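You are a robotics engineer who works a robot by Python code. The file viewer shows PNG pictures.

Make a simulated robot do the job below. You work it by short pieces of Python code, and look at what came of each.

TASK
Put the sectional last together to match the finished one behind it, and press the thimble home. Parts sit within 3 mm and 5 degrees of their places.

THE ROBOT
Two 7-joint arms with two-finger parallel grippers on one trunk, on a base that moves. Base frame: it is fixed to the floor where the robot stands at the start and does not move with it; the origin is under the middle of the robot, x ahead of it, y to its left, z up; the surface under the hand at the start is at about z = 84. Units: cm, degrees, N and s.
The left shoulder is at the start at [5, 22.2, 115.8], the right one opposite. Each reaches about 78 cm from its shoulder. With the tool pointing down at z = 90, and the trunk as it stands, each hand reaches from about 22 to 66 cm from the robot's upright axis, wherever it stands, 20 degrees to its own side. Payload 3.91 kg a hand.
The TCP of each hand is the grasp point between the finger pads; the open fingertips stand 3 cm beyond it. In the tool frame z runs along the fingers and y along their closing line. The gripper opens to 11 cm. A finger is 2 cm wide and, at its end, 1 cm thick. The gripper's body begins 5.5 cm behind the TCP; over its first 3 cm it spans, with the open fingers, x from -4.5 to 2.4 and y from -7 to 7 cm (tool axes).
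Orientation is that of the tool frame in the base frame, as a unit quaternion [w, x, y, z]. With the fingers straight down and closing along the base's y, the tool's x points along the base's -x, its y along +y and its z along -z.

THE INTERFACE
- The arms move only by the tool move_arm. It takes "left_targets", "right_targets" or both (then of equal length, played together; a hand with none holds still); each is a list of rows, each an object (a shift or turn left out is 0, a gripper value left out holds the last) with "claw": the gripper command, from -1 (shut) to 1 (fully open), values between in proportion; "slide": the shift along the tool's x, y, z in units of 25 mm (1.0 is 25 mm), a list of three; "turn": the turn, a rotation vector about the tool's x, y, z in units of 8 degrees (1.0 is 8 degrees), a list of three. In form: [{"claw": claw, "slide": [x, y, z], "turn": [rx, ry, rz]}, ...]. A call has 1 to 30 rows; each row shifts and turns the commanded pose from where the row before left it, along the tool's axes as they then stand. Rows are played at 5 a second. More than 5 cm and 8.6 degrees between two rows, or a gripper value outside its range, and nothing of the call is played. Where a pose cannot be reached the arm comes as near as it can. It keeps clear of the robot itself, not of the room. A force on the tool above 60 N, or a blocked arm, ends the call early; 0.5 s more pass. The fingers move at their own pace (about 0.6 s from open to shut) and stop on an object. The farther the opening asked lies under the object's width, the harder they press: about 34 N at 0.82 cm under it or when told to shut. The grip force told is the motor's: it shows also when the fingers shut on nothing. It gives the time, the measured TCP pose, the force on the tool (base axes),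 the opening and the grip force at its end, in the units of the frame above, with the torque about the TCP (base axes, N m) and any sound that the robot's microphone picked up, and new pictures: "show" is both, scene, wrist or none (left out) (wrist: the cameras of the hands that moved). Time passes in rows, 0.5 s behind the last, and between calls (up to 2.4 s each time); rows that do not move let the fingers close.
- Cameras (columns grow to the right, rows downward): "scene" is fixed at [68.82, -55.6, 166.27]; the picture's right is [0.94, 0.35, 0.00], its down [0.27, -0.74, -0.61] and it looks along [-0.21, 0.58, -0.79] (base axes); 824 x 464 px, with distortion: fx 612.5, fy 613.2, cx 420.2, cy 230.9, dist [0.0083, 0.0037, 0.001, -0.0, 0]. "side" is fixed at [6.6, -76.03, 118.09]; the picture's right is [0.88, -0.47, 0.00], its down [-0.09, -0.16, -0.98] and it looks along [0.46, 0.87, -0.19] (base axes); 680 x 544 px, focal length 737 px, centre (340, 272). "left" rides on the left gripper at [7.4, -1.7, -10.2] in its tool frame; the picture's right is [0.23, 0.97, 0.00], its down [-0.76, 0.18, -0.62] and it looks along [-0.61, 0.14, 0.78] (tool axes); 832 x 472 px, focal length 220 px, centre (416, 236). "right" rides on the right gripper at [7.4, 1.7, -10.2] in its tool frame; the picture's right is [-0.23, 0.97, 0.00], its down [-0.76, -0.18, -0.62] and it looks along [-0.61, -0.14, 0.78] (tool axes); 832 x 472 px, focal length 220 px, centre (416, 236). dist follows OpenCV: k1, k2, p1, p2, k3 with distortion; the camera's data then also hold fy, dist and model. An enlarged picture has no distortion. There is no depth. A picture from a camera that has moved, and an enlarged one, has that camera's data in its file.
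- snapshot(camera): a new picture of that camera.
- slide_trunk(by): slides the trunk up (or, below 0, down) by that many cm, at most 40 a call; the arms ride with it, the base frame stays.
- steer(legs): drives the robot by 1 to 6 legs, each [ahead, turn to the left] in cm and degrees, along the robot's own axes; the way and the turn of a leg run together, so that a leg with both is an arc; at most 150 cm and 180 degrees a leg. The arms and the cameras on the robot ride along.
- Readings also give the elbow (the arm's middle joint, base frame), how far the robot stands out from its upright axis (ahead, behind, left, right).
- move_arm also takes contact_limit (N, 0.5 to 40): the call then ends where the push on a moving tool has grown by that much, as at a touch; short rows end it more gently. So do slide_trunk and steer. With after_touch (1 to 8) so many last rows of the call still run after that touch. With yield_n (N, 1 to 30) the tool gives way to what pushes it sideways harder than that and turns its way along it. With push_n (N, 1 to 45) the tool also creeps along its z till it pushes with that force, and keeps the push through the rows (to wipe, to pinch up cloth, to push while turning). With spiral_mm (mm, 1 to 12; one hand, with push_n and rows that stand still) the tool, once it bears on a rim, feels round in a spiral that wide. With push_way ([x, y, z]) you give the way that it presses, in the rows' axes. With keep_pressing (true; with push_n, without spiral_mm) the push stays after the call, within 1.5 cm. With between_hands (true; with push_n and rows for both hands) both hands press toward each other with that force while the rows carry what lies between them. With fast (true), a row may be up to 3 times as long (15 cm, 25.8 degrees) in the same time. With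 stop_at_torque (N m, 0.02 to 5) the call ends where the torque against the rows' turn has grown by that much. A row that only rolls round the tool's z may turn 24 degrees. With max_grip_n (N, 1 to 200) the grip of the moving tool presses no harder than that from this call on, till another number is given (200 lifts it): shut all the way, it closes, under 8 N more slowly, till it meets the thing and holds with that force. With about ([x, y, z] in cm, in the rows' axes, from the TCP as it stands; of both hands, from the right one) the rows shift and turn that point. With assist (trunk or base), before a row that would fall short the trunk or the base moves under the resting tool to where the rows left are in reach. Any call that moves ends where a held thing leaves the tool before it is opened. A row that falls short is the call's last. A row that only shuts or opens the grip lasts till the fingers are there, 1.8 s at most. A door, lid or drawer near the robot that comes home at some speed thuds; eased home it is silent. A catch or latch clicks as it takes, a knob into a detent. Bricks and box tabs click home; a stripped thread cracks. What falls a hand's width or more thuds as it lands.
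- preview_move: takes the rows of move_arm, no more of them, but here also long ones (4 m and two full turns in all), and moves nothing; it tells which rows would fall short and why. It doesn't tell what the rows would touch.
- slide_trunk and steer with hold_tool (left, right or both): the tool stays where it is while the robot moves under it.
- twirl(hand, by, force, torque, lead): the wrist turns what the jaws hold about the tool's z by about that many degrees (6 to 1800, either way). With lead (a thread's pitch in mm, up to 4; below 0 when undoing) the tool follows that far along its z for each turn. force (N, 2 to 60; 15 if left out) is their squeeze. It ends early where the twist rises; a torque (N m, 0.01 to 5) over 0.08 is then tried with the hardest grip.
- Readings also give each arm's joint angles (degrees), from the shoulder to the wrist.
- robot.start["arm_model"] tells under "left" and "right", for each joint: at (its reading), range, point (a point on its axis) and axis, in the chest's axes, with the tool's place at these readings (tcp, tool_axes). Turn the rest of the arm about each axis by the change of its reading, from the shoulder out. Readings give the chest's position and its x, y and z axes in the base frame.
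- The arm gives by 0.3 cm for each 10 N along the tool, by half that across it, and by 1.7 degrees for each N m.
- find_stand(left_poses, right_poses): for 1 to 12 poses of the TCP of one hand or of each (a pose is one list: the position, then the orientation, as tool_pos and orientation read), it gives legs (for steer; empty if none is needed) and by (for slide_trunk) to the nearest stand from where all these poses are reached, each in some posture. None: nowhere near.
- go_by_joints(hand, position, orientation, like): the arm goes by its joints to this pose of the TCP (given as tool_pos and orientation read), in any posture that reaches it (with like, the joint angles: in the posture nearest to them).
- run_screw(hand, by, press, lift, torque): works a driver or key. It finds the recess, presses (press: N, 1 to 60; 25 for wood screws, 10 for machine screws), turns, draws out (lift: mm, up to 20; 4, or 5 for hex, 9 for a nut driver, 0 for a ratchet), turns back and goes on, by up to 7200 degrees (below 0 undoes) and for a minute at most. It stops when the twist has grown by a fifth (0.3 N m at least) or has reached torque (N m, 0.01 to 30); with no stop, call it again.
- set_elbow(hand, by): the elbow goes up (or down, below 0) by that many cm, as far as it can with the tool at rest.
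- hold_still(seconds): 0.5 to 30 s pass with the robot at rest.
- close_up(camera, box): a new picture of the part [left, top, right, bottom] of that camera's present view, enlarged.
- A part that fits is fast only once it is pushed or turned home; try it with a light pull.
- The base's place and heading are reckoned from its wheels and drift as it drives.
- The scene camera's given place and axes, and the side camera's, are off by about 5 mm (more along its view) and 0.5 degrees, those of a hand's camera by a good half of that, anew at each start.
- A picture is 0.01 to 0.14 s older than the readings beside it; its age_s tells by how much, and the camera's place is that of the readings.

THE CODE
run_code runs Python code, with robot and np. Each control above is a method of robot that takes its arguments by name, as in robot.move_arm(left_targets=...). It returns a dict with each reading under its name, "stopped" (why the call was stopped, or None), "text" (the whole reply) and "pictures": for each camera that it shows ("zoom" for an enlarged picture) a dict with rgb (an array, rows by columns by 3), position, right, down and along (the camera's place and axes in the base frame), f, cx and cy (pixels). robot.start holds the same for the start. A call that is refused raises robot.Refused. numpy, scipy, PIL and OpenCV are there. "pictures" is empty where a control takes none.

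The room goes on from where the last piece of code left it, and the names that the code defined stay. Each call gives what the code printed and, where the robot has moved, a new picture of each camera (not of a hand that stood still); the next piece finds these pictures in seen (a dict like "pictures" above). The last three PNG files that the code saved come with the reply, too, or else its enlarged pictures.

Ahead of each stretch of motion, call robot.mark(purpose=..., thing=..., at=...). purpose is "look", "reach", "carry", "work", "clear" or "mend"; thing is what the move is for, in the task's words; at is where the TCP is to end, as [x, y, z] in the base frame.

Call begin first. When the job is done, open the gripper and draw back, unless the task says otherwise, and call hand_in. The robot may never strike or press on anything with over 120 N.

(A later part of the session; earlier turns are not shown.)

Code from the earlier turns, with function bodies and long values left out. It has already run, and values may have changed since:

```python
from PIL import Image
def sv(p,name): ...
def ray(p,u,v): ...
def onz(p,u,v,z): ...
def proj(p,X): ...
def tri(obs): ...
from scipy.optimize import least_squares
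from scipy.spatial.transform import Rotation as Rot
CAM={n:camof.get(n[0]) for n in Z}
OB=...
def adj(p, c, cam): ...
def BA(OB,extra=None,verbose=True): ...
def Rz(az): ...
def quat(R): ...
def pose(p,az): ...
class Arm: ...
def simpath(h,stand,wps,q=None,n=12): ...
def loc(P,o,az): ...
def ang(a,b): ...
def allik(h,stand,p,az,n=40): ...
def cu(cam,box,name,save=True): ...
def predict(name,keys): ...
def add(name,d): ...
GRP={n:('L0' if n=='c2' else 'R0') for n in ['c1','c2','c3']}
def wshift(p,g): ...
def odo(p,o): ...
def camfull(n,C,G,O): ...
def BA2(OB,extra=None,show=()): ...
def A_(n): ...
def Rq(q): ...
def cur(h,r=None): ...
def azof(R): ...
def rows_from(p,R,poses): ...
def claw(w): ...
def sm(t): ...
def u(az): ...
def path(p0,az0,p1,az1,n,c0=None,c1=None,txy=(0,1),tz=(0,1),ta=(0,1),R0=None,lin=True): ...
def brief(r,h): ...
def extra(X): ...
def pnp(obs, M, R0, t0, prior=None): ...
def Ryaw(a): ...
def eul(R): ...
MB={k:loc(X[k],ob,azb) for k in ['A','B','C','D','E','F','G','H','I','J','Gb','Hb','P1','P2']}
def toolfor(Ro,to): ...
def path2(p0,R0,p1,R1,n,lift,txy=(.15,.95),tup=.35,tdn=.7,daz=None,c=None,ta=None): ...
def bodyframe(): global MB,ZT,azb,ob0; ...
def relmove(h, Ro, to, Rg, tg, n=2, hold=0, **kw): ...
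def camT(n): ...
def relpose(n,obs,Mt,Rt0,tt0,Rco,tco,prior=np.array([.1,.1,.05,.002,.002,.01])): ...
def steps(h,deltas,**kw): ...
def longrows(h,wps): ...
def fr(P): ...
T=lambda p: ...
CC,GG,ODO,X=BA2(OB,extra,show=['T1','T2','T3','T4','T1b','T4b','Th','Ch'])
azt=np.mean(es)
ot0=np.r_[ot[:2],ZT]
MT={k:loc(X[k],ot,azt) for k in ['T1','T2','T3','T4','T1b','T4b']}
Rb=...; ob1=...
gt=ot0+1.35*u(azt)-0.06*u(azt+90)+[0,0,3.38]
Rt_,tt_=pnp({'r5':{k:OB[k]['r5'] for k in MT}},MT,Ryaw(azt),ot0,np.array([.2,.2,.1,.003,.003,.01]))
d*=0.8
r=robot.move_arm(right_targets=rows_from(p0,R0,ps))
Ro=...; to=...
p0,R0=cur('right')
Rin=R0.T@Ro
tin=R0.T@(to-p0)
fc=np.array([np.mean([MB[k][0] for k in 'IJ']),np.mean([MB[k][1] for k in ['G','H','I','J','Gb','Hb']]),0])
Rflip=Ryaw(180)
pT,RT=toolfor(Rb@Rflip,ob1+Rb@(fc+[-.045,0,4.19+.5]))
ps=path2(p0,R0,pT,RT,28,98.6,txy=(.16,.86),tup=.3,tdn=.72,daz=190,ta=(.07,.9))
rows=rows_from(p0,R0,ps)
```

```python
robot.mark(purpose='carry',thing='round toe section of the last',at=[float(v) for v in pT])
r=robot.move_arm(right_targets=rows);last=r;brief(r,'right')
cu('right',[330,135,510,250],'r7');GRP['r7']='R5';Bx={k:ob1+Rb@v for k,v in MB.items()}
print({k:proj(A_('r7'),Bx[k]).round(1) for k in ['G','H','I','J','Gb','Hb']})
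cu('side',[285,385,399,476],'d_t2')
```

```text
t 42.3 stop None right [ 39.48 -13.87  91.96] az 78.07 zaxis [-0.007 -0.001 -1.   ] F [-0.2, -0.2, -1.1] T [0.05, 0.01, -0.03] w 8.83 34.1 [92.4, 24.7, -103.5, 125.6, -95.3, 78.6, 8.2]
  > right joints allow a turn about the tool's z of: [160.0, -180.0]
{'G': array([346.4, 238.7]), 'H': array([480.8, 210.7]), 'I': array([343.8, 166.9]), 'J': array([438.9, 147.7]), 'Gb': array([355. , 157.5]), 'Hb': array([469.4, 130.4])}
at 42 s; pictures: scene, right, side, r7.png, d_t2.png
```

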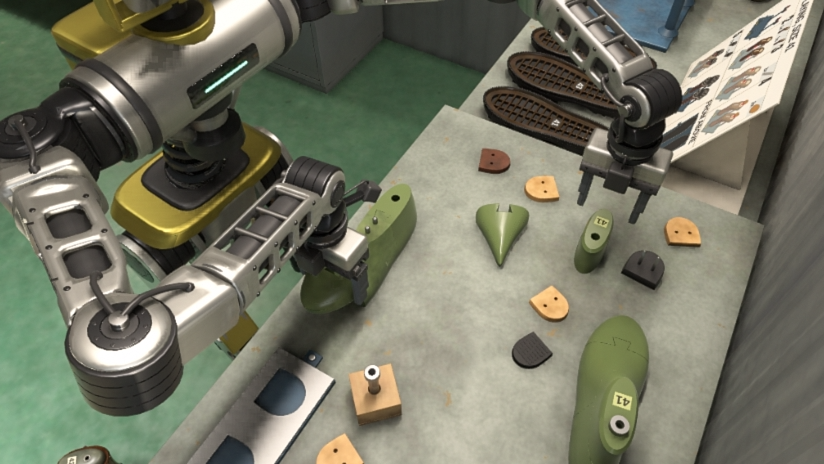

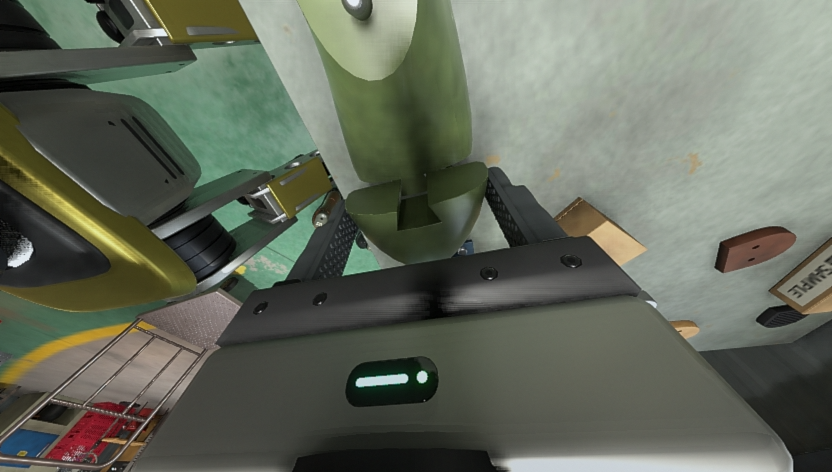

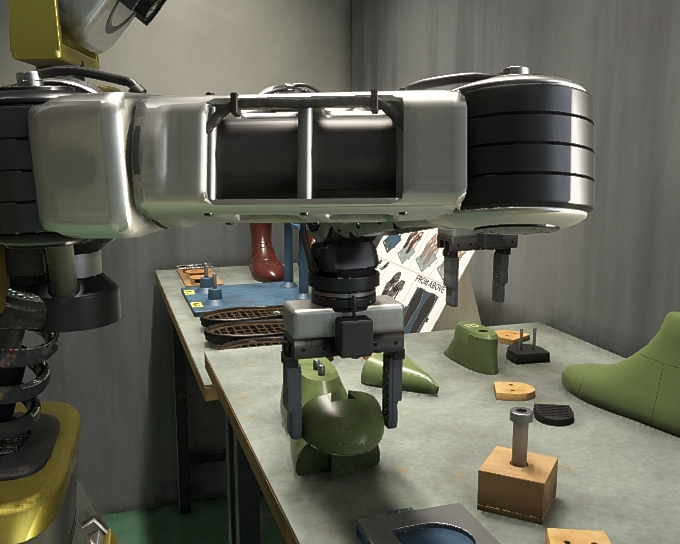

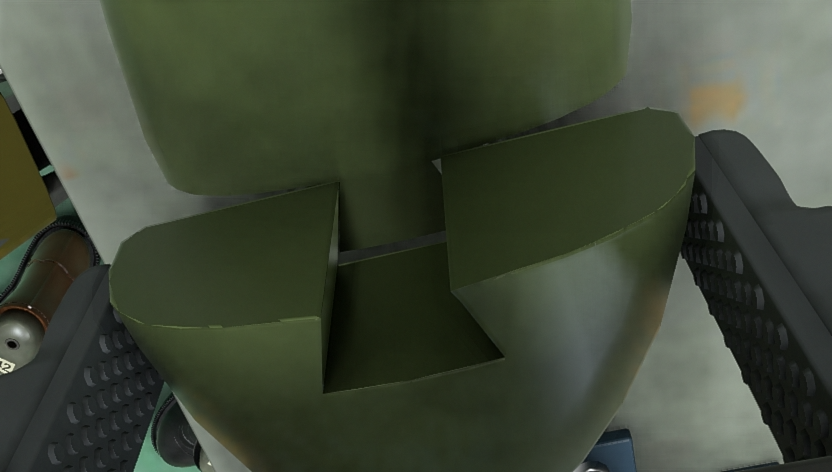

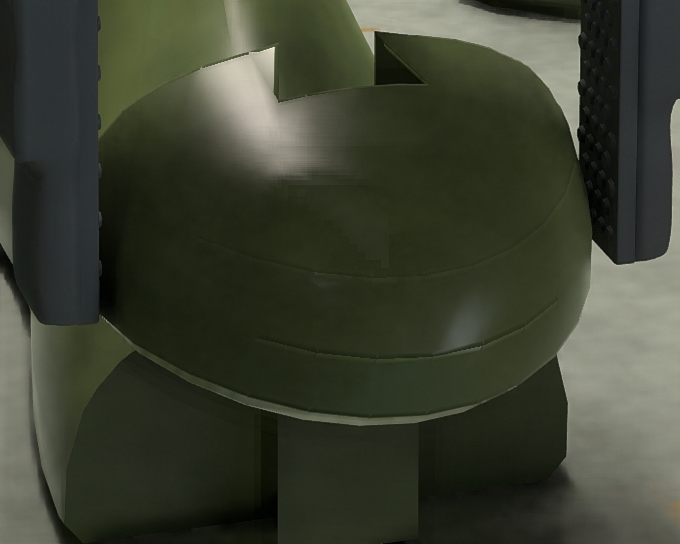

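```python
def cue(cam,box,name,gain=2.2):
    p=cu(cam,box,name,save=False);a=np.clip(p['rgb'].astype(float)*gain,0,255).astype(np.uint8);Image.fromarray(a).save(name+'.png');return p
cue('right',[348,150,487,229],'r8');GRP['r8']='R5'
cu('right',[300,0,440,90],'r9');GRP['r9']='R5';print(proj(A_('r9'),Bx['P1']))
```

```text
[339.366 -65.335]
at 42 s; pictures: r8.png, r9.png
```

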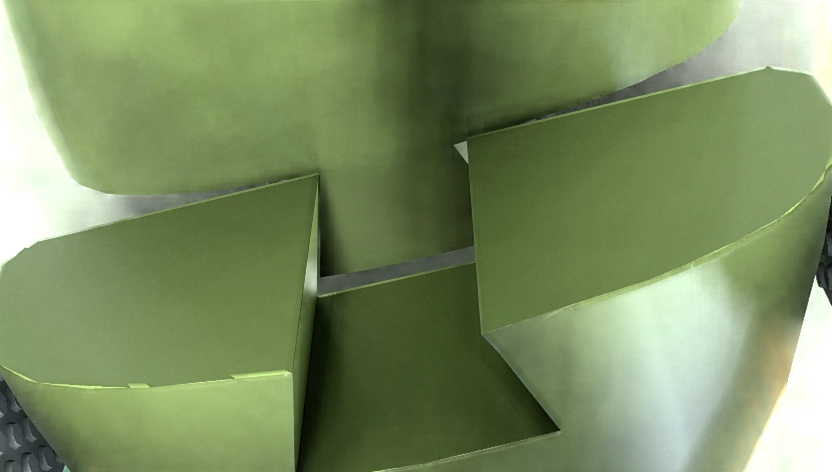

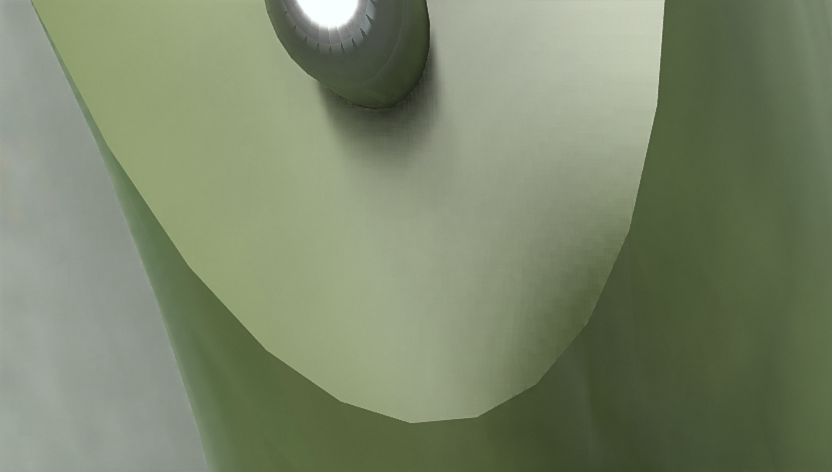

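```python
def pnpl(obs,lines,M,R0,t0,prior):
    P={n:A_(n) for n in list(obs)+[l[0] for l in lines]}
    def f(v):
        R=Rot.from_rotvec(v[3:]).as_matrix()@R0;t=t0+v[:3]
        r=[(proj(P[n],R@M[k]+t)-uv) for n in obs for k,uv in obs[n].items()]
        for n,a,b,uv in lines:
            A,B=proj(P[n],R@M[a]+t),proj(P[n],R@M[b]+t);d=(B-A)/np.linalg.norm(B-A);e=np.array(uv)-A;r.append([d[0]*e[1]-d[1]*e[0]])
        r.append(v/prior);return np.concatenate(r)
    s=least_squares(f,np.zeros(6),x_scale=[1,1,1,.05,.05,.05]);v=s.x;print('res',s.fun.round(1))
    return Rot.from_rotvec(v[3:]).as_matrix()@R0,t0+v[:3]
p0,R0=cur('right')
Ro,to=pnpl({'r8':dict(T1b=(468,138),T4b=(319,174),T1=(482,333),T4=(291,373),T2=(560,432),TL=(768,68),TR=(36,243)),'r7':dict(T3=(324,393))},[],MT,R0@Rin,p0+R0@tin,np.array([.1,.1,.1,.01,.01,.01]))
print('toe',to,eul(Ro),'kin',p0+R0@tin,eul(R0@Rin))
Rt,tt=pnpl({'r8':dict(J=(454,144.5)),'r9':dict(P1=(328,-3))},[('r8','G','H',(320,277)),('r8','G','H',(473,246.5))],MB,Rb,ob1,np.array([.2,.2,.05,.001,.001,.004]))
print('body',tt,eul(Rt));print('toe rel',Rt.T@(to-tt)-fc,eul(Rt.T@Ro@Rflip))
print({k:proj(A_('r8'),Rt@MB[k]+tt).round(1) for k in ['G','H','I','J']})
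Rc,tc=camT('r8');RcT=Rc.T@Ro;tcT=Rc.T@(to-tc)
```

```text
res [-1.9  2.7 -1.9  1.3  0.8 -0.   1.8  0.  -3.2 -1.3  3.7 -1.5 -0.2 -0.8
  0.4 -0.2  0.8 -1.3 -2.3  1.  -0.6  0.8]
toe [ 39.859 -12.721  88.269] [-100.812    0.55    -0.066] kin [ 39.775 -12.586  88.499] [-101.29    -0.056   -0.275]
res [ 0.6  2.  -0.1 -0.   0.6  1.7 -1.  -0.9  0.4 -0.2  0.1 -0.1]
body [42.15  -2.255 83.849] [78.831  0.004  0.021]
toe rel [ 0.131 -0.112  4.42 ] [ 0.357 -0.554  0.045]
{'G': array([322. , 275.9]), 'H': array([515.7, 235.9]), 'I': array([317.5, 173.8]), 'J': array([454.6, 146.5])}
at 42 s; pictures: none, as the robot has not moved
```

```python
cue('side',[280,400,394,491],'d_t3',1.7)
cu('scene',[290,170,430,320],'s_b3')
print({k:proj(A_('d_t3'),Rt@MB[k]+tt).round(1) for k in ['Gb','Hb']})
print({k:proj(A_('s_b3'),Rt@MB[k]+tt).round(1) for k in ['P1','P2','B','D','F']})
```

```text
{'Gb': array([305.4, 472.8]), 'Hb': array([444.8, 453.4])}
{'P1': array([430.1, 176.8]), 'P2': array([453.7, 148.7]), 'B': array([502.8, 169.6]), 'D': array([501.5, 141.5]), 'F': array([478.3, 157.5])}
at 42 s; pictures: d_t3.png, s_b3.png
```

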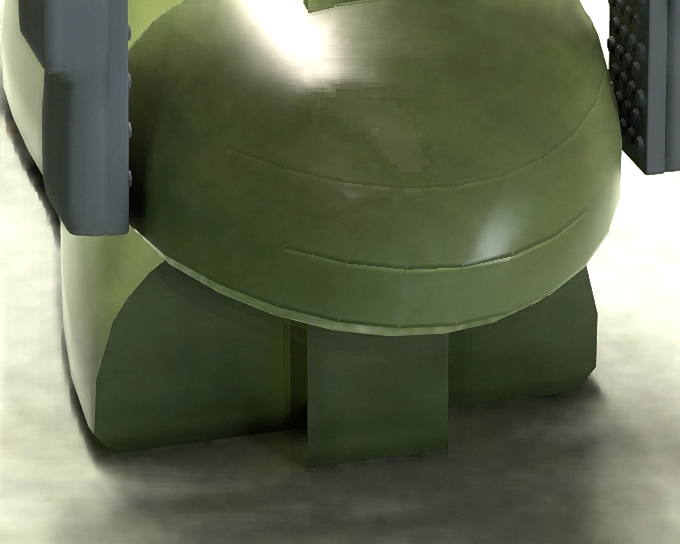

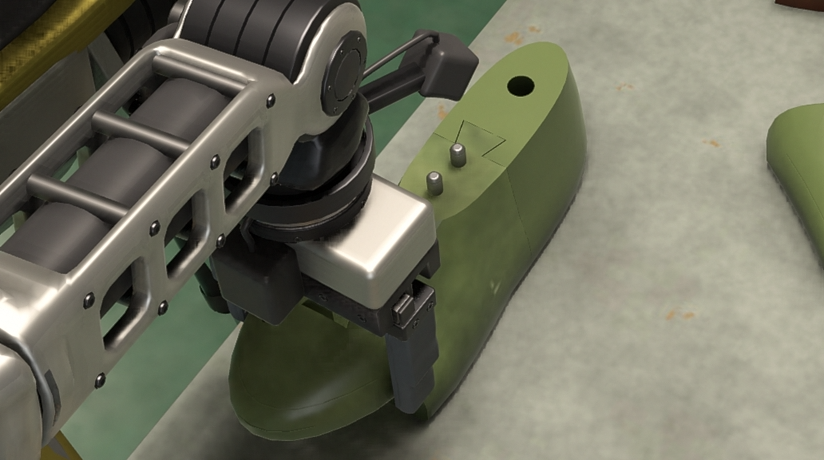

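```python
def joint(obsO,obsB,linesB,MO,MBm,Ro,to,Rt,tt,hand):
    names=set(obsO)|set(obsB)|set(l[0] for l in linesB);P0={n:A_(n) for n in names}
    pr=np.r_[[.3,.3,.3,.01,.01,.02],[.3,.3,.02,.0005,.0005,.02],[.12,.12,.12,.003,.003,.003]]
    def un(v): return Rot.from_rotvec(v[3:6]).as_matrix()@Ro,to+v[:3],Rot.from_rotvec(v[9:12]).as_matrix()@Rt,tt+v[6:9]
    def f(v):
        R1,t1,R2,t2=un(v);P={n:(wshift(p,v[12:]) if CAM[n]==hand else p) for n,p in P0.items()}
        r=[proj(P[n],R1@MO[k]+t1)-uv for n in obsO for k,uv in obsO[n].items()]+[proj(P[n],R2@MBm[k]+t2)-uv for n in obsB for k,uv in obsB[n].items()]
        for n,a,b,uv in linesB:
            A,B=proj(P[n],R2@MBm[a]+t2),proj(P[n],R2@MBm[b]+t2);d=(B-A)/np.linalg.norm(B-A);e=np.array(uv)-A;r.append([d[0]*e[1]-d[1]*e[0]])
        r.append(v/pr);return np.concatenate(r)
    s=least_squares(f,np.zeros(18),x_scale=pr,loss='soft_l1',f_scale=1.5);print('res',s.fun.round(1));print('cam',s.x[12:15],np.degrees(s.x[15:]))
    return (*un(s.x),s.x[12:])
oO={'r8':dict(T1b=(468,138),T4b=(319,174),T1=(482,333),T4=(291,373),T2=(560,432),TL=(768,68),TR=(36,243)),'r7':dict(T3=(324,393)),'d_t2':dict(T1=(375,32),T2=(428,84),T3=(279,102),T4=(275,45))}
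oB={'r8':dict(J=(454,144.5)),'r9':dict(P1=(328,-3)),'d_t3':dict(Gb=(308,468),Hb=(447,448.5)),'s_b3':dict(P1=(434,175.5),P2=(457.5,147.5),D=(505.5,140.5),F=(483,156),C=(463.5,120.5))}
Ro,to,Rt,tt,g=joint(oO,oB,[('r8','G','H',(320,277)),('r8','G','H',(473,246.5))],MT,MB,Ro,to,Rb,ob1,'right');GG['R5']=g
print('body',tt,eul(Rt),'toe',to,eul(Ro));print('toe rel',Rt.T@(to-tt)-fc,eul(Rt.T@Ro@Rflip))
Rc,tc=camT('r8');RcT=Rc.T@Ro;tcT=Rc.T@(to-tc);Rb,ob1=Rt,tt
```

```text
res [-1.   2.8 -1.3  1.4  0.1  0.1  0.7  0.  -3.2 -0.6  5.5 -1.5  0.4 -0.8
 -0.   0.   0.4 -1.1 -0.9  1.3 -0.1 -1.   3.7  0.9  0.8  2.   0.1 -0.1
 -0.2  0.1 -0.3  0.3 -0.1 -0.3 -0.1 -0.4 -0.4 -0.6 -1.2 -0.1  0.7  0.4
  0.2  1.6  0.5  0.6  0.  -0.2 -0.6  0.  -0.2 -0.   0.2 -0.1 -0.   0.
  0.9  1.4 -0.1  0.2 -0.8 -0.3]
cam [ 0.102  0.164 -0.007] [ 0.031 -0.141 -0.055]
body [42.277 -2.081 83.832] [78.869 -0.006  0.014] toe [ 40.003 -12.541  88.279] [-100.805    0.475    0.271]
toe rel [ 0.141 -0.122  4.448] [ 0.325 -0.469 -0.286]
at 42 s; pictures: none, as the robot has not moved
```

```python
r=relmove('right',Ro,to,Rt@Rflip,tt+Rt@(fc+[-.04,0,4.19+.14]),n=2,hold=1,contact_limit=3);last=r;brief(r,'right')
cue('right',[348,150,487,229],'r10');GRP['r10']='R6'
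cu('right',[300,0,440,90],'r11');GRP['r11']='R6'
cue('side',[285,385,399,476],'d_t4',1.5)
```

```text
aim [ 39.342 -13.995  91.854] 77.74904792810378
t 43.1 stop None right [ 39.5  -14.01  91.76] az 78.07 zaxis [-0.013 -0.003 -1.   ] F [0.1, 0.6, -1.0] T [-0.02, -0.02, -0.04] w 8.83 34.2 [92.3, 25.0, -103.6, 125.7, -95.0, 78.7, 7.9]
  > right joints allow a turn about the tool's z of: [160.0, -180.0]
at 43 s; pictures: scene, side, r10.png, r11.png, d_t4.png
```

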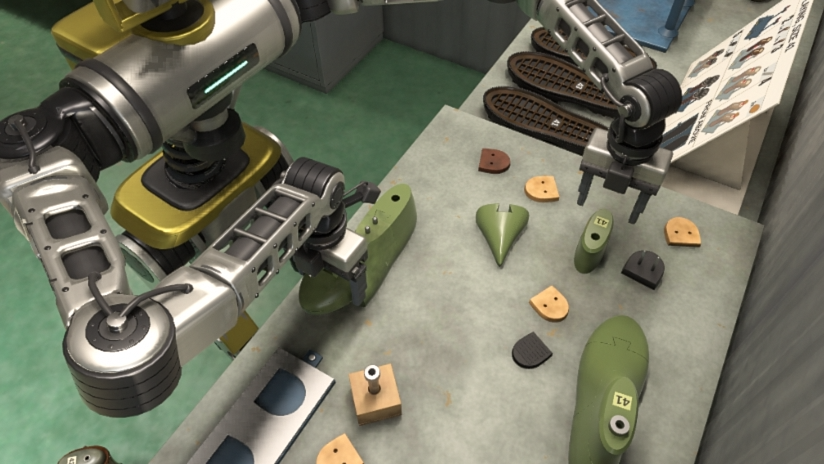

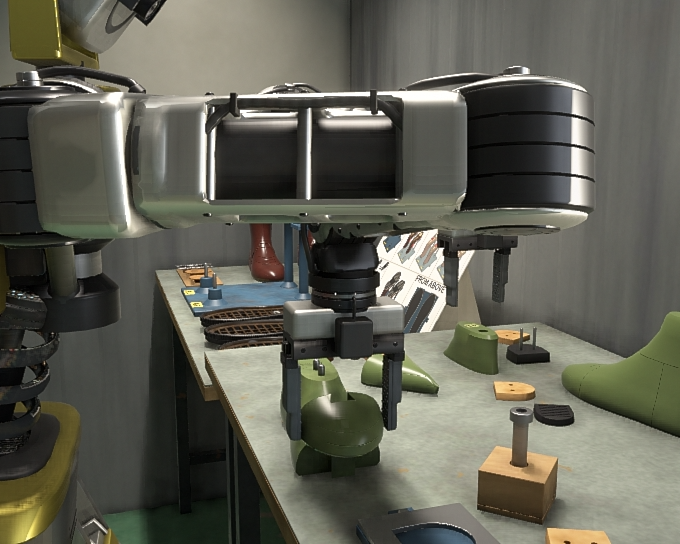

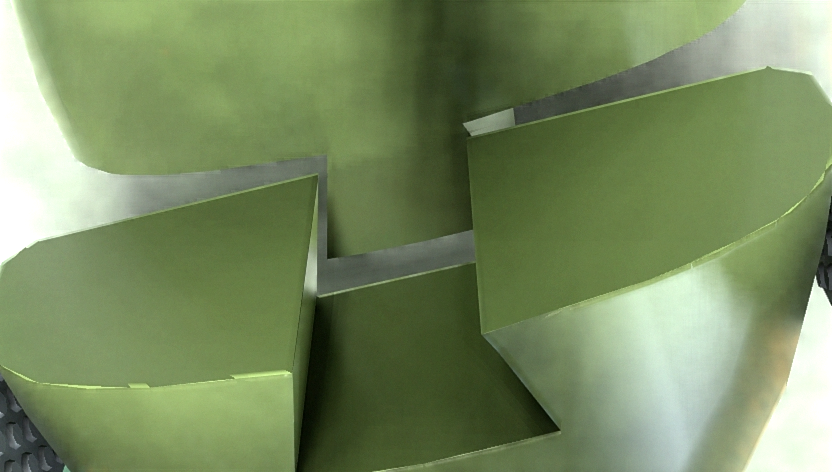

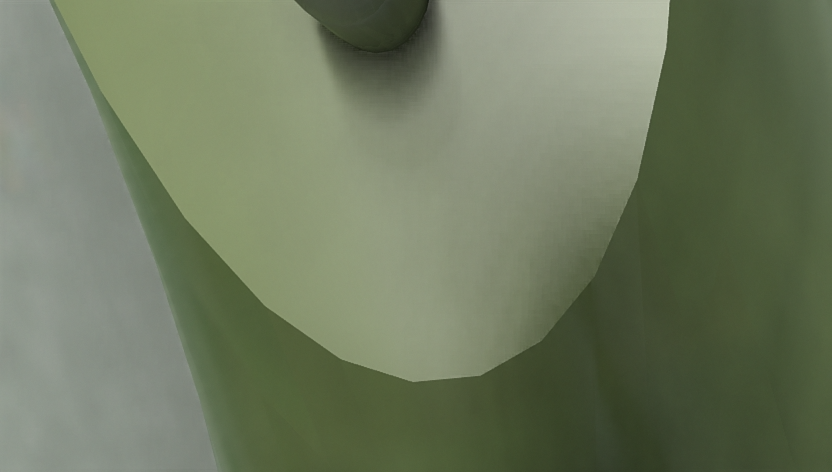

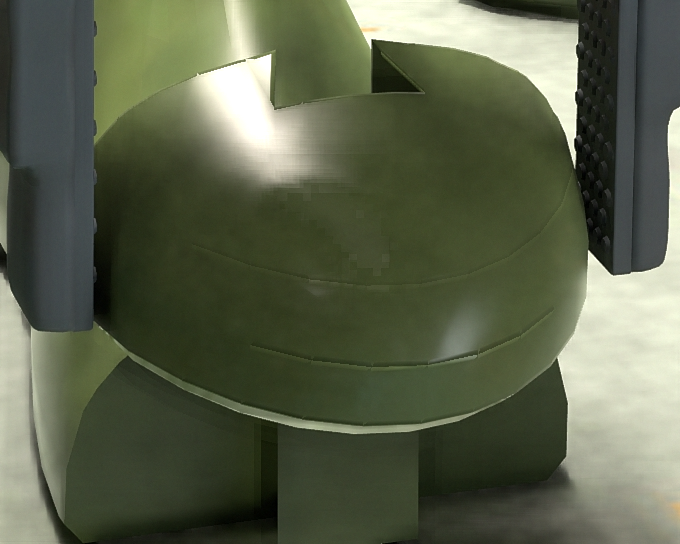

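```python
oO={'r10':dict(T1b=(468,138),T4b=(319,174),T1=(482,333),T4=(291,373),T2=(560,432),TL=(768,68),TR=(36,243)),'d_t4':dict(T1=(372,40),T2=(425,93),T3=(274.5,109),T4=(275,52))}
oB={'r10':dict(J=(463,123.5),I=(327,155),G=(327.5,259)),'d_t3':dict(Gb=(308,468),Hb=(447,448.5)),'s_b3':dict(P1=(434,175.5),P2=(457.5,147.5),D=(505.5,140.5),F=(483,156),C=(463.5,120.5))}
Rc,tc=camT('r10')
Ro,to,Rt,tt,g=joint(oO,oB,[('r10','G','H',(472,230))],MT,MB,Rc@RcT,tc+Rc@tcT,Rb,ob1,'right');GG['R6']=g
print('body',tt,eul(Rt),'toe',to,eul(Ro));print('toe rel',Rt.T@(to-tt)-fc,eul(Rt.T@Ro@Rflip))
```

```text
res [-1.1  2.9 -1.3  1.4  0.2  0.1  0.9 -0.  -3.3 -0.7  5.3 -1.2  0.3 -0.9
  0.5 -1.1 -1.   0.6  0.6 -0.7  0.4  1.2  0.9  2.8 -2.1 -0.8  1.6 -0.1
 -0.3 -0.1 -0.2  0.2 -0.1 -0.2  0.  -0.2 -0.3 -0.4 -1.   0.1  0.9  0.6
  0.8  0.3  0.3 -0.4  0.1 -0.3 -0.   0.  -0.   0.3 -0.1  0.  -0.1  0.3
  0.7 -0.8  0.3 -1.   0. ]
cam [ 0.042  0.08  -0.1  ] [ 0.047 -0.175  0.002]
body [42.291 -2.095 83.838] [78.777 -0.002  0.015] toe [ 39.803 -12.748  88.233] [-100.921    0.303   -0.144]
toe rel [-0.091  0.034  4.396] [ 0.302 -0.301  0.13 ]
at 43 s; pictures: none, as the robot has not moved
```

```python
Rb,ob1=Rt,tt
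robot.mark(purpose='work',thing='round toe section of the last',at=[39.5,-14.0,87.35])
d=Rb@np.array([0.04,-0.025,-0.05])
r=steps('right',[d]+[[0,0,-.1]]*7+[[0,0,-.25]]*3,contact_limit=3);last=r;brief(r,'right')
cue('right',[348,150,487,229],'r12');GRP['r12']='R7'
```

```text
t 45.8 stop None right [ 39.6  -14.07  90.19] az 78.07 zaxis [-0.013 -0.003 -1.   ] F [-0.1, 0.1, -0.9] T [0.04, 0.0, 0.0] w 8.83 33.6 [90.6, 24.7, -105.2, 124.9, -97.4, 77.7, 7.8]
  > right joints allow a turn about the tool's z of: [170.0, -180.0]
at 46 s; pictures: scene, right, side, r12.png
```

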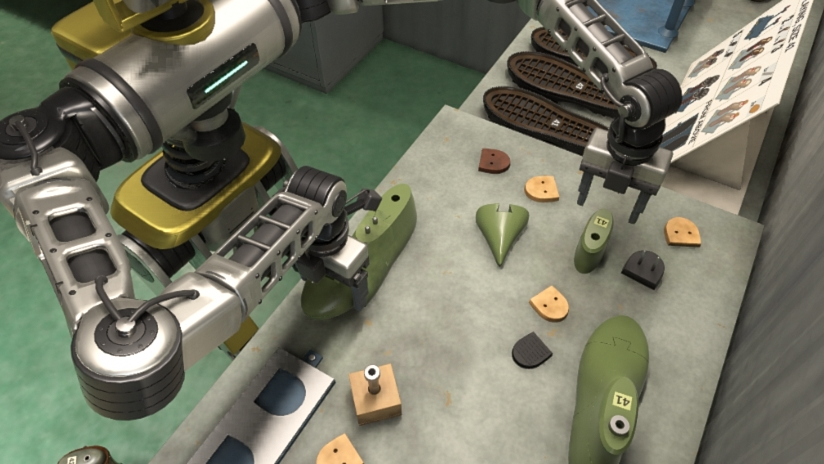

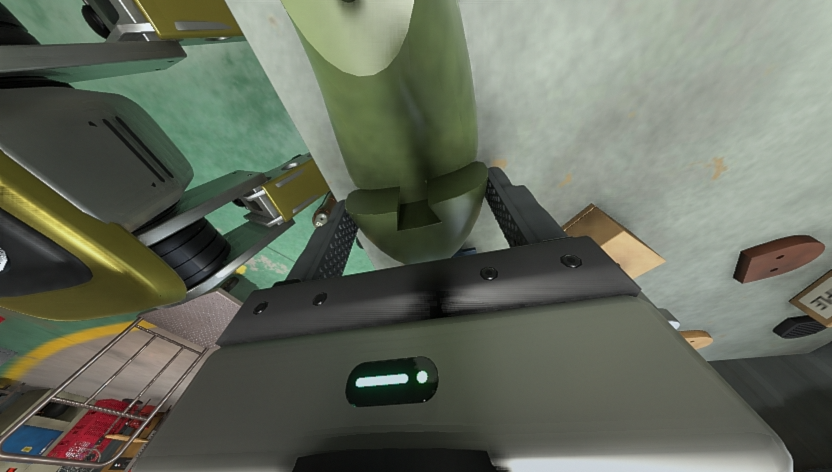

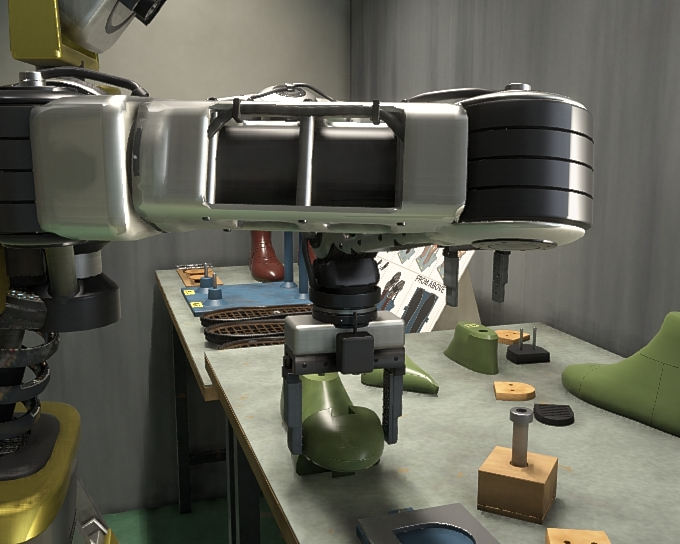

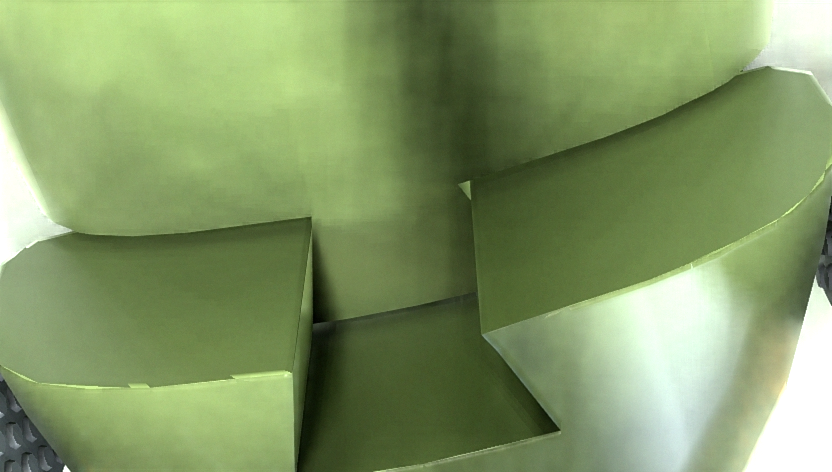

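```python
r=steps('right',[[0,0,-.5]]*4+[[0,0,-.25]]*2+[[0,0,-.15]]*4,contact_limit=6);last=r;brief(r,'right')
cue('right',[330,140,510,260],'r13',1.8);GRP['r13']='R8'
cu('side',[270,400,400,504],'d_t5')
```

```text
t 48.6 stop stopped in row 10 (right hand): the force on the tool changed by as much as was asked; the commanded pose now lies on the row's line, as far along as the tool got right [ 39.57 -13.91  87.46] az 78.07 zaxis [-0.012 -0.002 -1.   ] F [0.1, -0.2, 1.1] T [-0.02, -0.08, -0.02] w 8.83 34.3 [87.2, 23.9, -108.0, 123.0, -102.2, 75.7, 8.1]
  > right joints allow a turn about the tool's z of: [170.0, -180.0]
  > stopped in row 10 (right hand): the force on the tool changed by as much as was asked; the commanded pose now lies on the row's line, as far along as the tool got
at 49 s; pictures: scene, right, side, r13.png, d_t5.png
```

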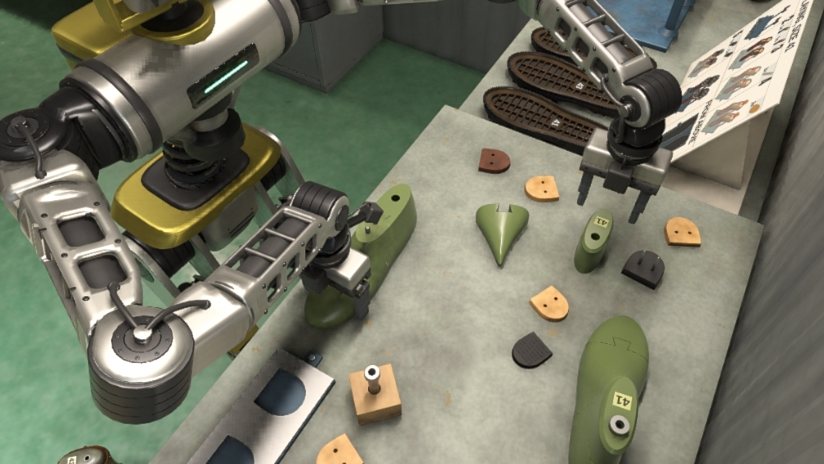

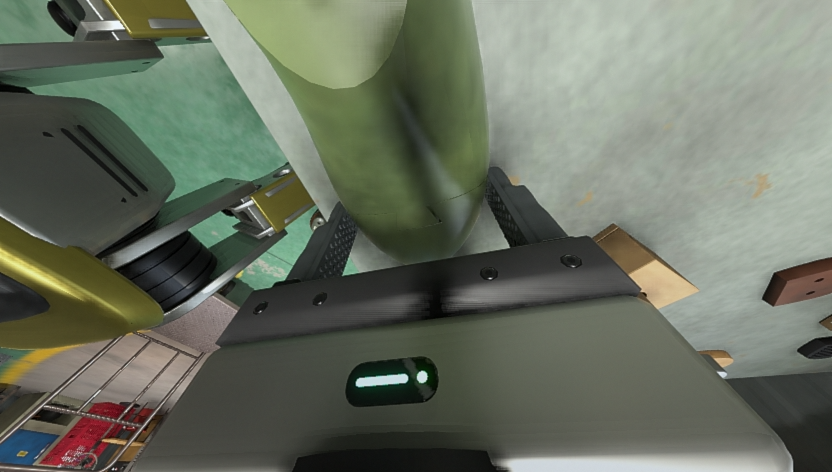

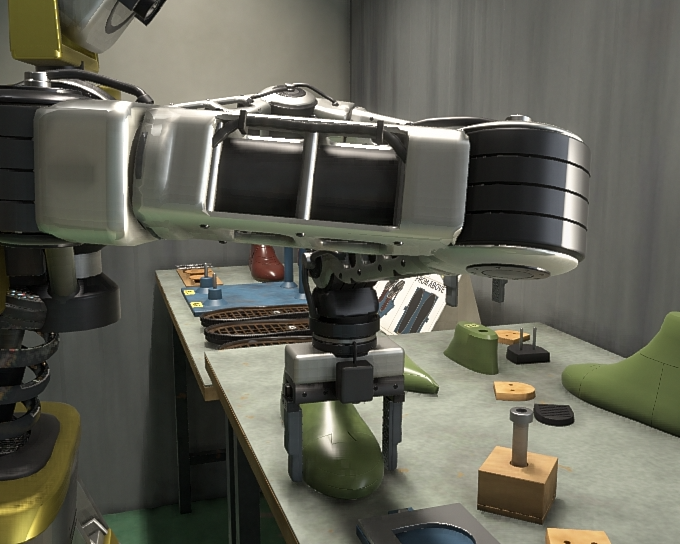

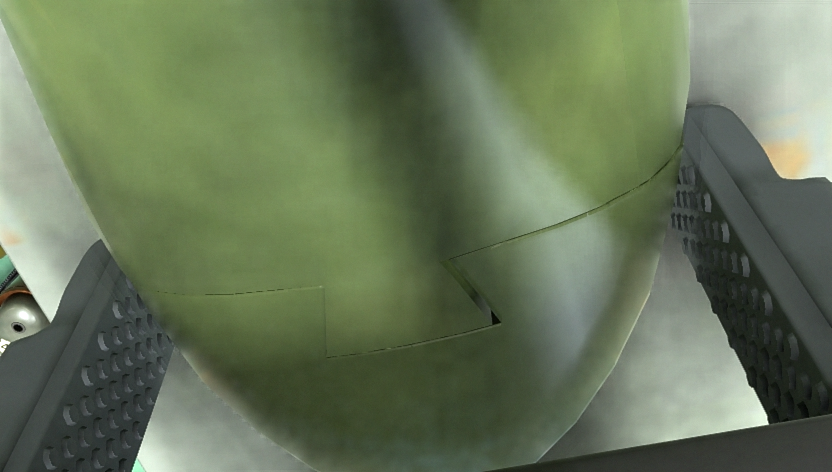

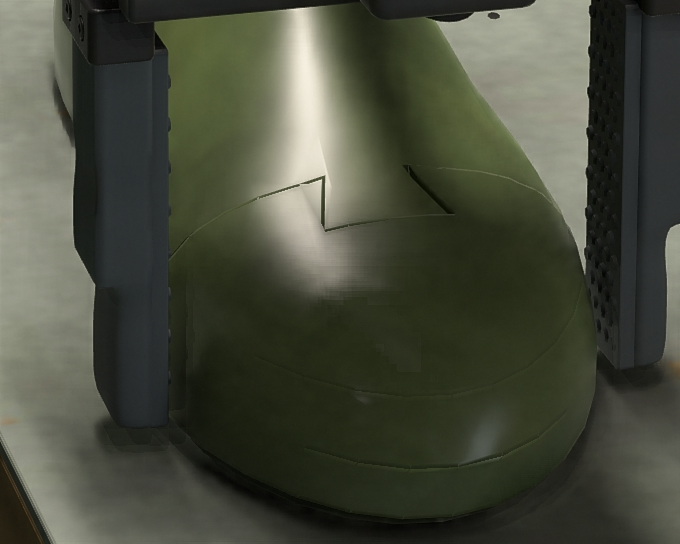

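```python
add('r5',{});CC,GG2,ODO,X=BA2(OB,extra,show=['Th','Ch','L1','L3']);GG.update(GG2);ZT=np.mean([X[k][2] for k in ['Gb','Hb','T1b','T4b','H2b','H5b']])
azc=ang(X['Ch'],(X['L1']+X['L2']+X['L3']+X['L4'])/4);oc0=np.r_[X['Ch'][:2],ZT]
MC={k:loc(X[k],oc0,azc) for k in ['Ch','L1','L2','L3','L4']};print(ZT,azc,MC,np.mean([X[k] for k in ['K1','K2','K3','K4']],0))
gc=oc0+2.6*u(azc)+0.03*u(azc+90)+[0,0,4.0]
gth=X['Th']+[0,0,3-0.8]
p0,R0=cur('right');Rr=Rz(78)
pr=[(p0,R0,claw(10.4)),(p0+[0,0,.3],R0,None),(p0+[0,0,2],R0,None),(p0+[0,0,4.6],R0,None)]
pr+=path2(pr[-1][0],R0,gth,Rr,13,98.6,txy=(0.03,.75),tup=.3,tdn=.68,c=lambda t:claw(10.4-5.9*min(1,t*1.5)))
pl0,Rl0=cur('left')
pl=[(pl0,Rl0,None)]*7+path2(pl0,Rl0,gc,Rz(azc),10,pl0[2],txy=(0,.5),tup=.1,tdn=0)
for a,b in zip(pr,pl):print(a[0],b[0])
```

```text
scene [ 0.15   0.135 -0.499] [-0.317  0.064  0.125]
side [-0.158  0.125  0.208] [ 0.349  0.076 -0.046]
left [-0.057  0.092  0.465] [-0.263 -0.501 -0.196]
right [-0.077  0.178  0.024] [-0.166 -0.237  0.004]
odo [0.014 0.104] -0.47491690979537454
L0 [-0.001 -0.013  0.01 ] [-0.022 -0.011 -0.014]
L1 [ 0.013 -0.041  0.026] [-0.063 -0.065 -0.055]
L2 [-0.065 -0.043 -0.004] [0.012 0.019 0.021]
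L3 [ 0.008  0.006 -0.025] [-0.036  0.045  0.043]
L8 [-0.009  0.025 -0.009] [ 0.032  0.011 -0.004]
R0 [-0.     0.014  0.019] [0.024 0.054 0.014]
R1 [-0.016  0.037  0.006] [ 0.039  0.022 -0.065]
R2 [0.023 0.039 0.001] [ 0.087 -0.075  0.061]
R3 [ 0.035 -0.027 -0.024] [-0.014 -0.035 -0.025]
P2 [42.011 -2.947 92.893] {'s_bt': 0.3, 'd_bt': 1.3, 'c1': 2.6, 'c2': 0.7, 'l8': 0.8}
B [44.431 -2.486 91.707] {'s_bt': 1.5, 'd_bt': 3.8, 'c1': 1.5, 'c2': 0.6, 'l8': 0.2}
H7 [ 59.765 -14.611  83.947] {'s_h': 1.3, 'd_h': 1.2, 'c3': 2.6, 'r1': 1.5}
Ch [74.992  7.567 89.641] {'s_c': 0.6, 'd_c': 0.1, 'r1': 0.6, 'l9': 0.6, 'l14': 0.4}
L1 [74.523 11.818 89.669] {'s_c': 0.5, 'd_c': 0.4, 'r1': 0.2, 'l9': 0.6, 'l14': 0.1}
L3 [76.305  9.9   89.688] {'s_c': 0.3, 'd_c': 0.3, 'r1': 0.1, 'l9': 0.3, 'l14': 0.6}
Th [ 51.417 -26.728  93.101] {'s_th': 0.3, 'd_th': 0.2, 'c3': 0.7, 'l2': 0.3, 'r3': 0.3}
83.8723534468785 82.79838087846653 {'Ch': array([0.   , 0.   , 5.769]), 'L1': array([4.16 , 0.998, 5.797]), 'L2': array([ 4.166, -1.008,  5.833]), 'L3': array([ 2.48 , -1.01 ,  5.816]), 'L4': array([2.499, 1.021, 5.785])} [ 51.429 -26.732  87.832]
[ 39.57 -13.91  87.46] [75.17 10.34 96.2 ]
[ 39.57 -13.91  87.76] [75.17 10.34 96.2 ]
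[ 39.57 -13.91  89.46] [75.17 10.34 96.2 ]
[ 39.57 -13.91  92.06] [75.17 10.34 96.2 ]
[ 39.714 -14.066  93.129] [75.17 10.34 96.2 ]
[ 40.501 -14.917  95.456] [75.17 10.34 96.2 ]
[ 41.82  -16.344  97.716] [75.17 10.34 96.2 ]
[ 43.497 -18.159  98.6  ] [75.182 10.32  95.967]
[ 45.36  -20.175  98.6  ] [75.212 10.273 95.334]
[ 47.236 -22.204  98.6  ] [75.247 10.217 94.401]
[ 48.95  -24.059  98.6  ] [75.276 10.17  93.269]
[ 50.329 -25.551  98.6  ] [75.288 10.15  92.036]
[ 51.201 -26.494  98.586] [75.288 10.15  90.804]
[ 51.417 -26.728  97.973] [75.288 10.15  89.671]
[ 51.417 -26.728  96.855] [75.288 10.15  88.738]
[ 51.417 -26.728  95.781] [75.288 10.15  88.106]
[ 51.417 -26.728  95.301] [75.288 10.15  87.872]
at 49 s; pictures: none, as the robot has not moved
```

```python
robot.mark(purpose='clear',thing='round toe section of the last',at=[39.6,-13.9,92.0])
robot.mark(purpose='reach',thing='cone section of the last (left hand), thimble (right hand)',at=[float(v) for v in gc])
r=robot.move_arm(left_targets=rows_from(pl0,Rl0,pl),right_targets=rows_from(p0,R0,pr));last=r;brief(r,'left');brief(r,'right')
cu('left',[320,20,560,270],'l15');GRP['l15']='L9';predict('l15',MC)
cu('right',[340,110,510,230],'r14');GRP['r14']='R9';predict('r14',['Th','K1','K2','K3','K4'])
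cu('side',[262,335,402,510],'d_b5')
```

```text
t 52.7 stop None left [75.47  9.96 88.04] az 83.03 zaxis [ 0.002  0.004 -1.   ] F [-0.2, 0.1, 0.1] T [0.01, 0.0, 0.03] w 6.95 0.1 [92.5, 30.1, -117.3, 55.6, -73.0, 70.1, 119.9]
  > left joints allow a turn about the tool's z of: [290.0, -50.0]
  > right joints allow a turn about the tool's z of: [200.0, -140.0]
t 52.7 stop None right [ 51.26 -26.82  95.43] az 77.91 zaxis [ 0.002 -0.009 -1.   ] F [-0.7, -0.5, -0.6] T [0.02, 0.0, -0.03] w 4.47 0.1 [94.6, 38.4, -98.9, 102.8, -88.1, 83.6, -28.6]
  > left joints allow a turn about the tool's z of: [290.0, -50.0]
  > right joints allow a turn about the tool's z of: [200.0, -140.0]
l15 L1 [346.8 365.1]
l15 L2 [427.9 382. ]
l15 L3 [408.2 431.9]
l15 L4 [333.6 417. ]
r14 Th [391.1 359.6]
r14 K1 [206.7 282.2]
r14 K2 [331.9  23.1]
r14 K3 [585.5 184.8]
r14 K4 [432.5 396. ]
at 53 s; pictures: scene, right, left, side, l15.png, r14.png, d_b5.png
```

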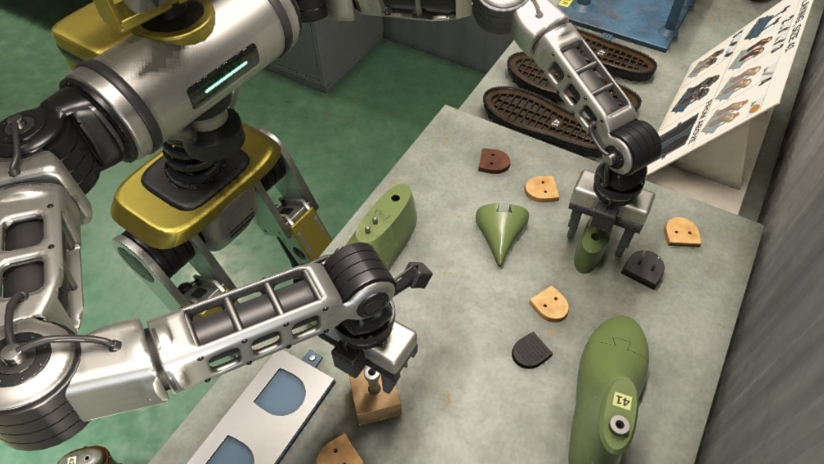

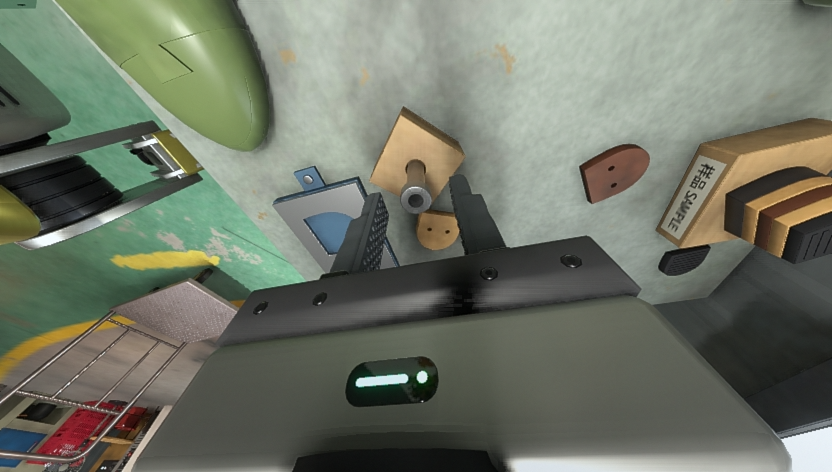

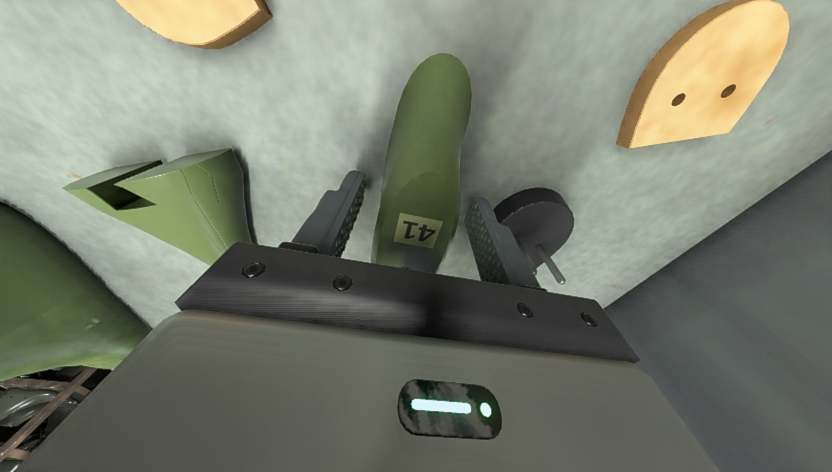

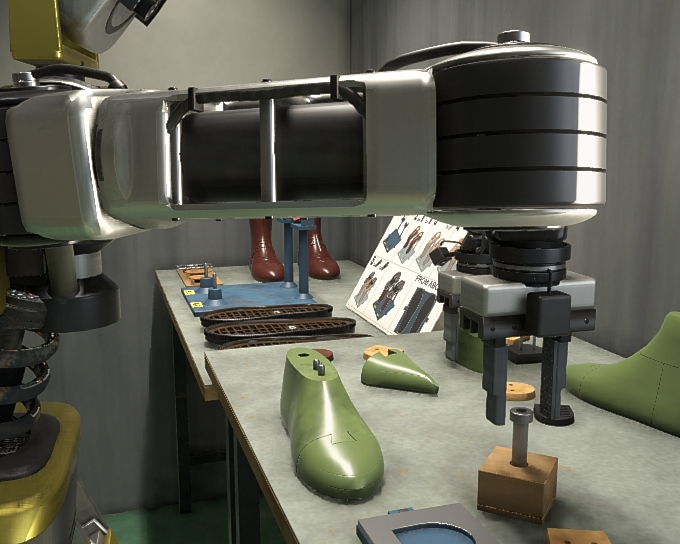

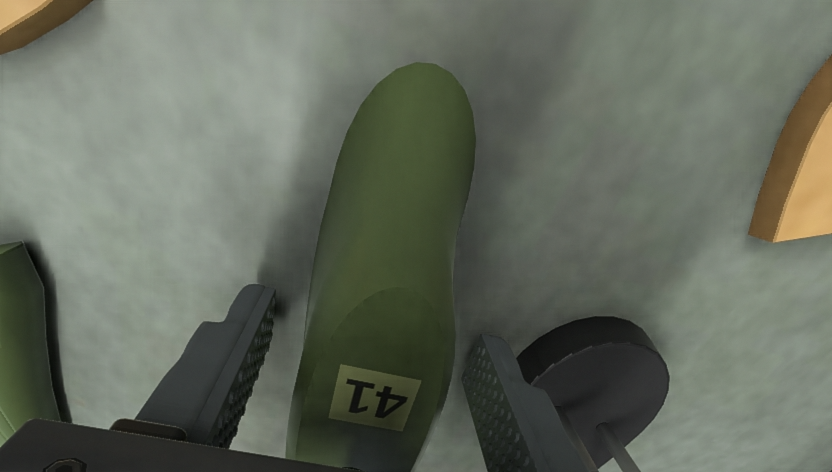

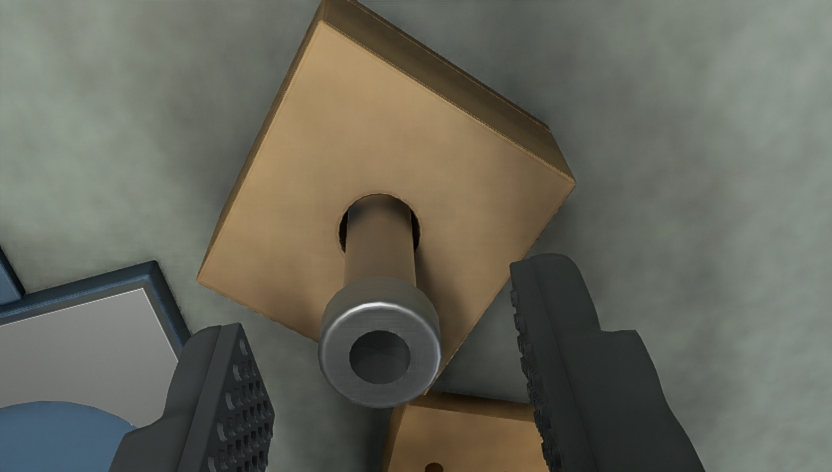

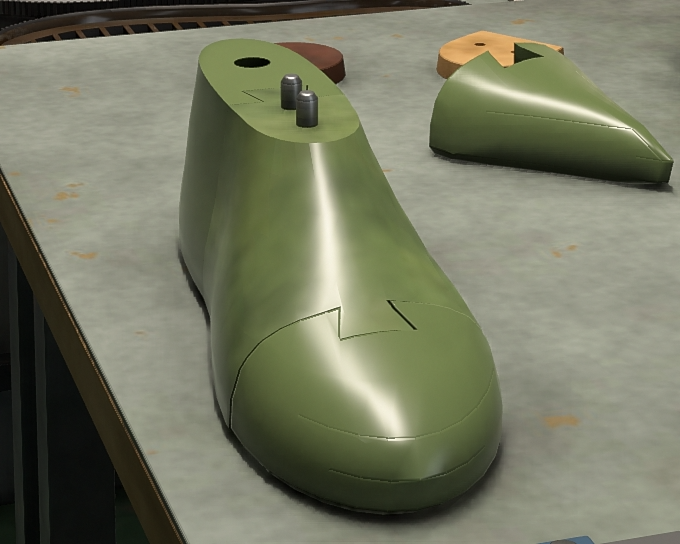

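```python
add('l15',dict(L1=(340,364),L2=(421,380),L3=(402,431),L4=(329,417)))
add('r14',dict(Th=(380,356),K1=(196,279),K2=(320,18),K3=(576,181)))
Rc_,tc_=pnp({'l15':{k:OB[k]['l15'] for k in ['L1','L2','L3','L4']}},MC,Ryaw(azc),oc0,np.array([.2,.2,.1,.002,.002,.004]))
p0,R0=cur('left');print(Rc_.T@(p0-tc_),eul(Rc_))
d=(tc_+Rc_@[2.6,.03,4.05]-p0)*.6;print(d)
robot.mark(purpose='reach',thing='cone section of the last',at=[float(v) for v in gc])
r=robot.move_arm(left_targets=rows_from(p0,R0,[(p0+d,R0,claw(5.5)),(p0+d,R0,-1)]));last=r;brief(r,'left')
cue('left',[365,45,505,125],'l16',1.4);cue('left',[350,190,490,270],'l17',2);GRP.update(l16='L10',l17='L10')
cu('scene',[345,178,425,255],'s_b6')
```

```text
res 1.1 0.56
[ 2.466 -0.323  4.203] [82.894  0.011  0.003]
[-0.2    0.106 -0.092]
t 53.5 stop None left [75.26 10.22 87.93] az 83.03 zaxis [ 0.002  0.004 -1.   ] F [-0.4, -0.1, -0.4] T [-0.06, -0.05, -0.01] w 4.36 34.3 [92.6, 30.8, -117.4, 56.5, -73.2, 69.8, 120.1]
  > left joints allow a turn about the tool's z of: [290.0, -50.0]
at 54 s; pictures: scene, left, side, l16.png, l17.png, s_b6.png
```

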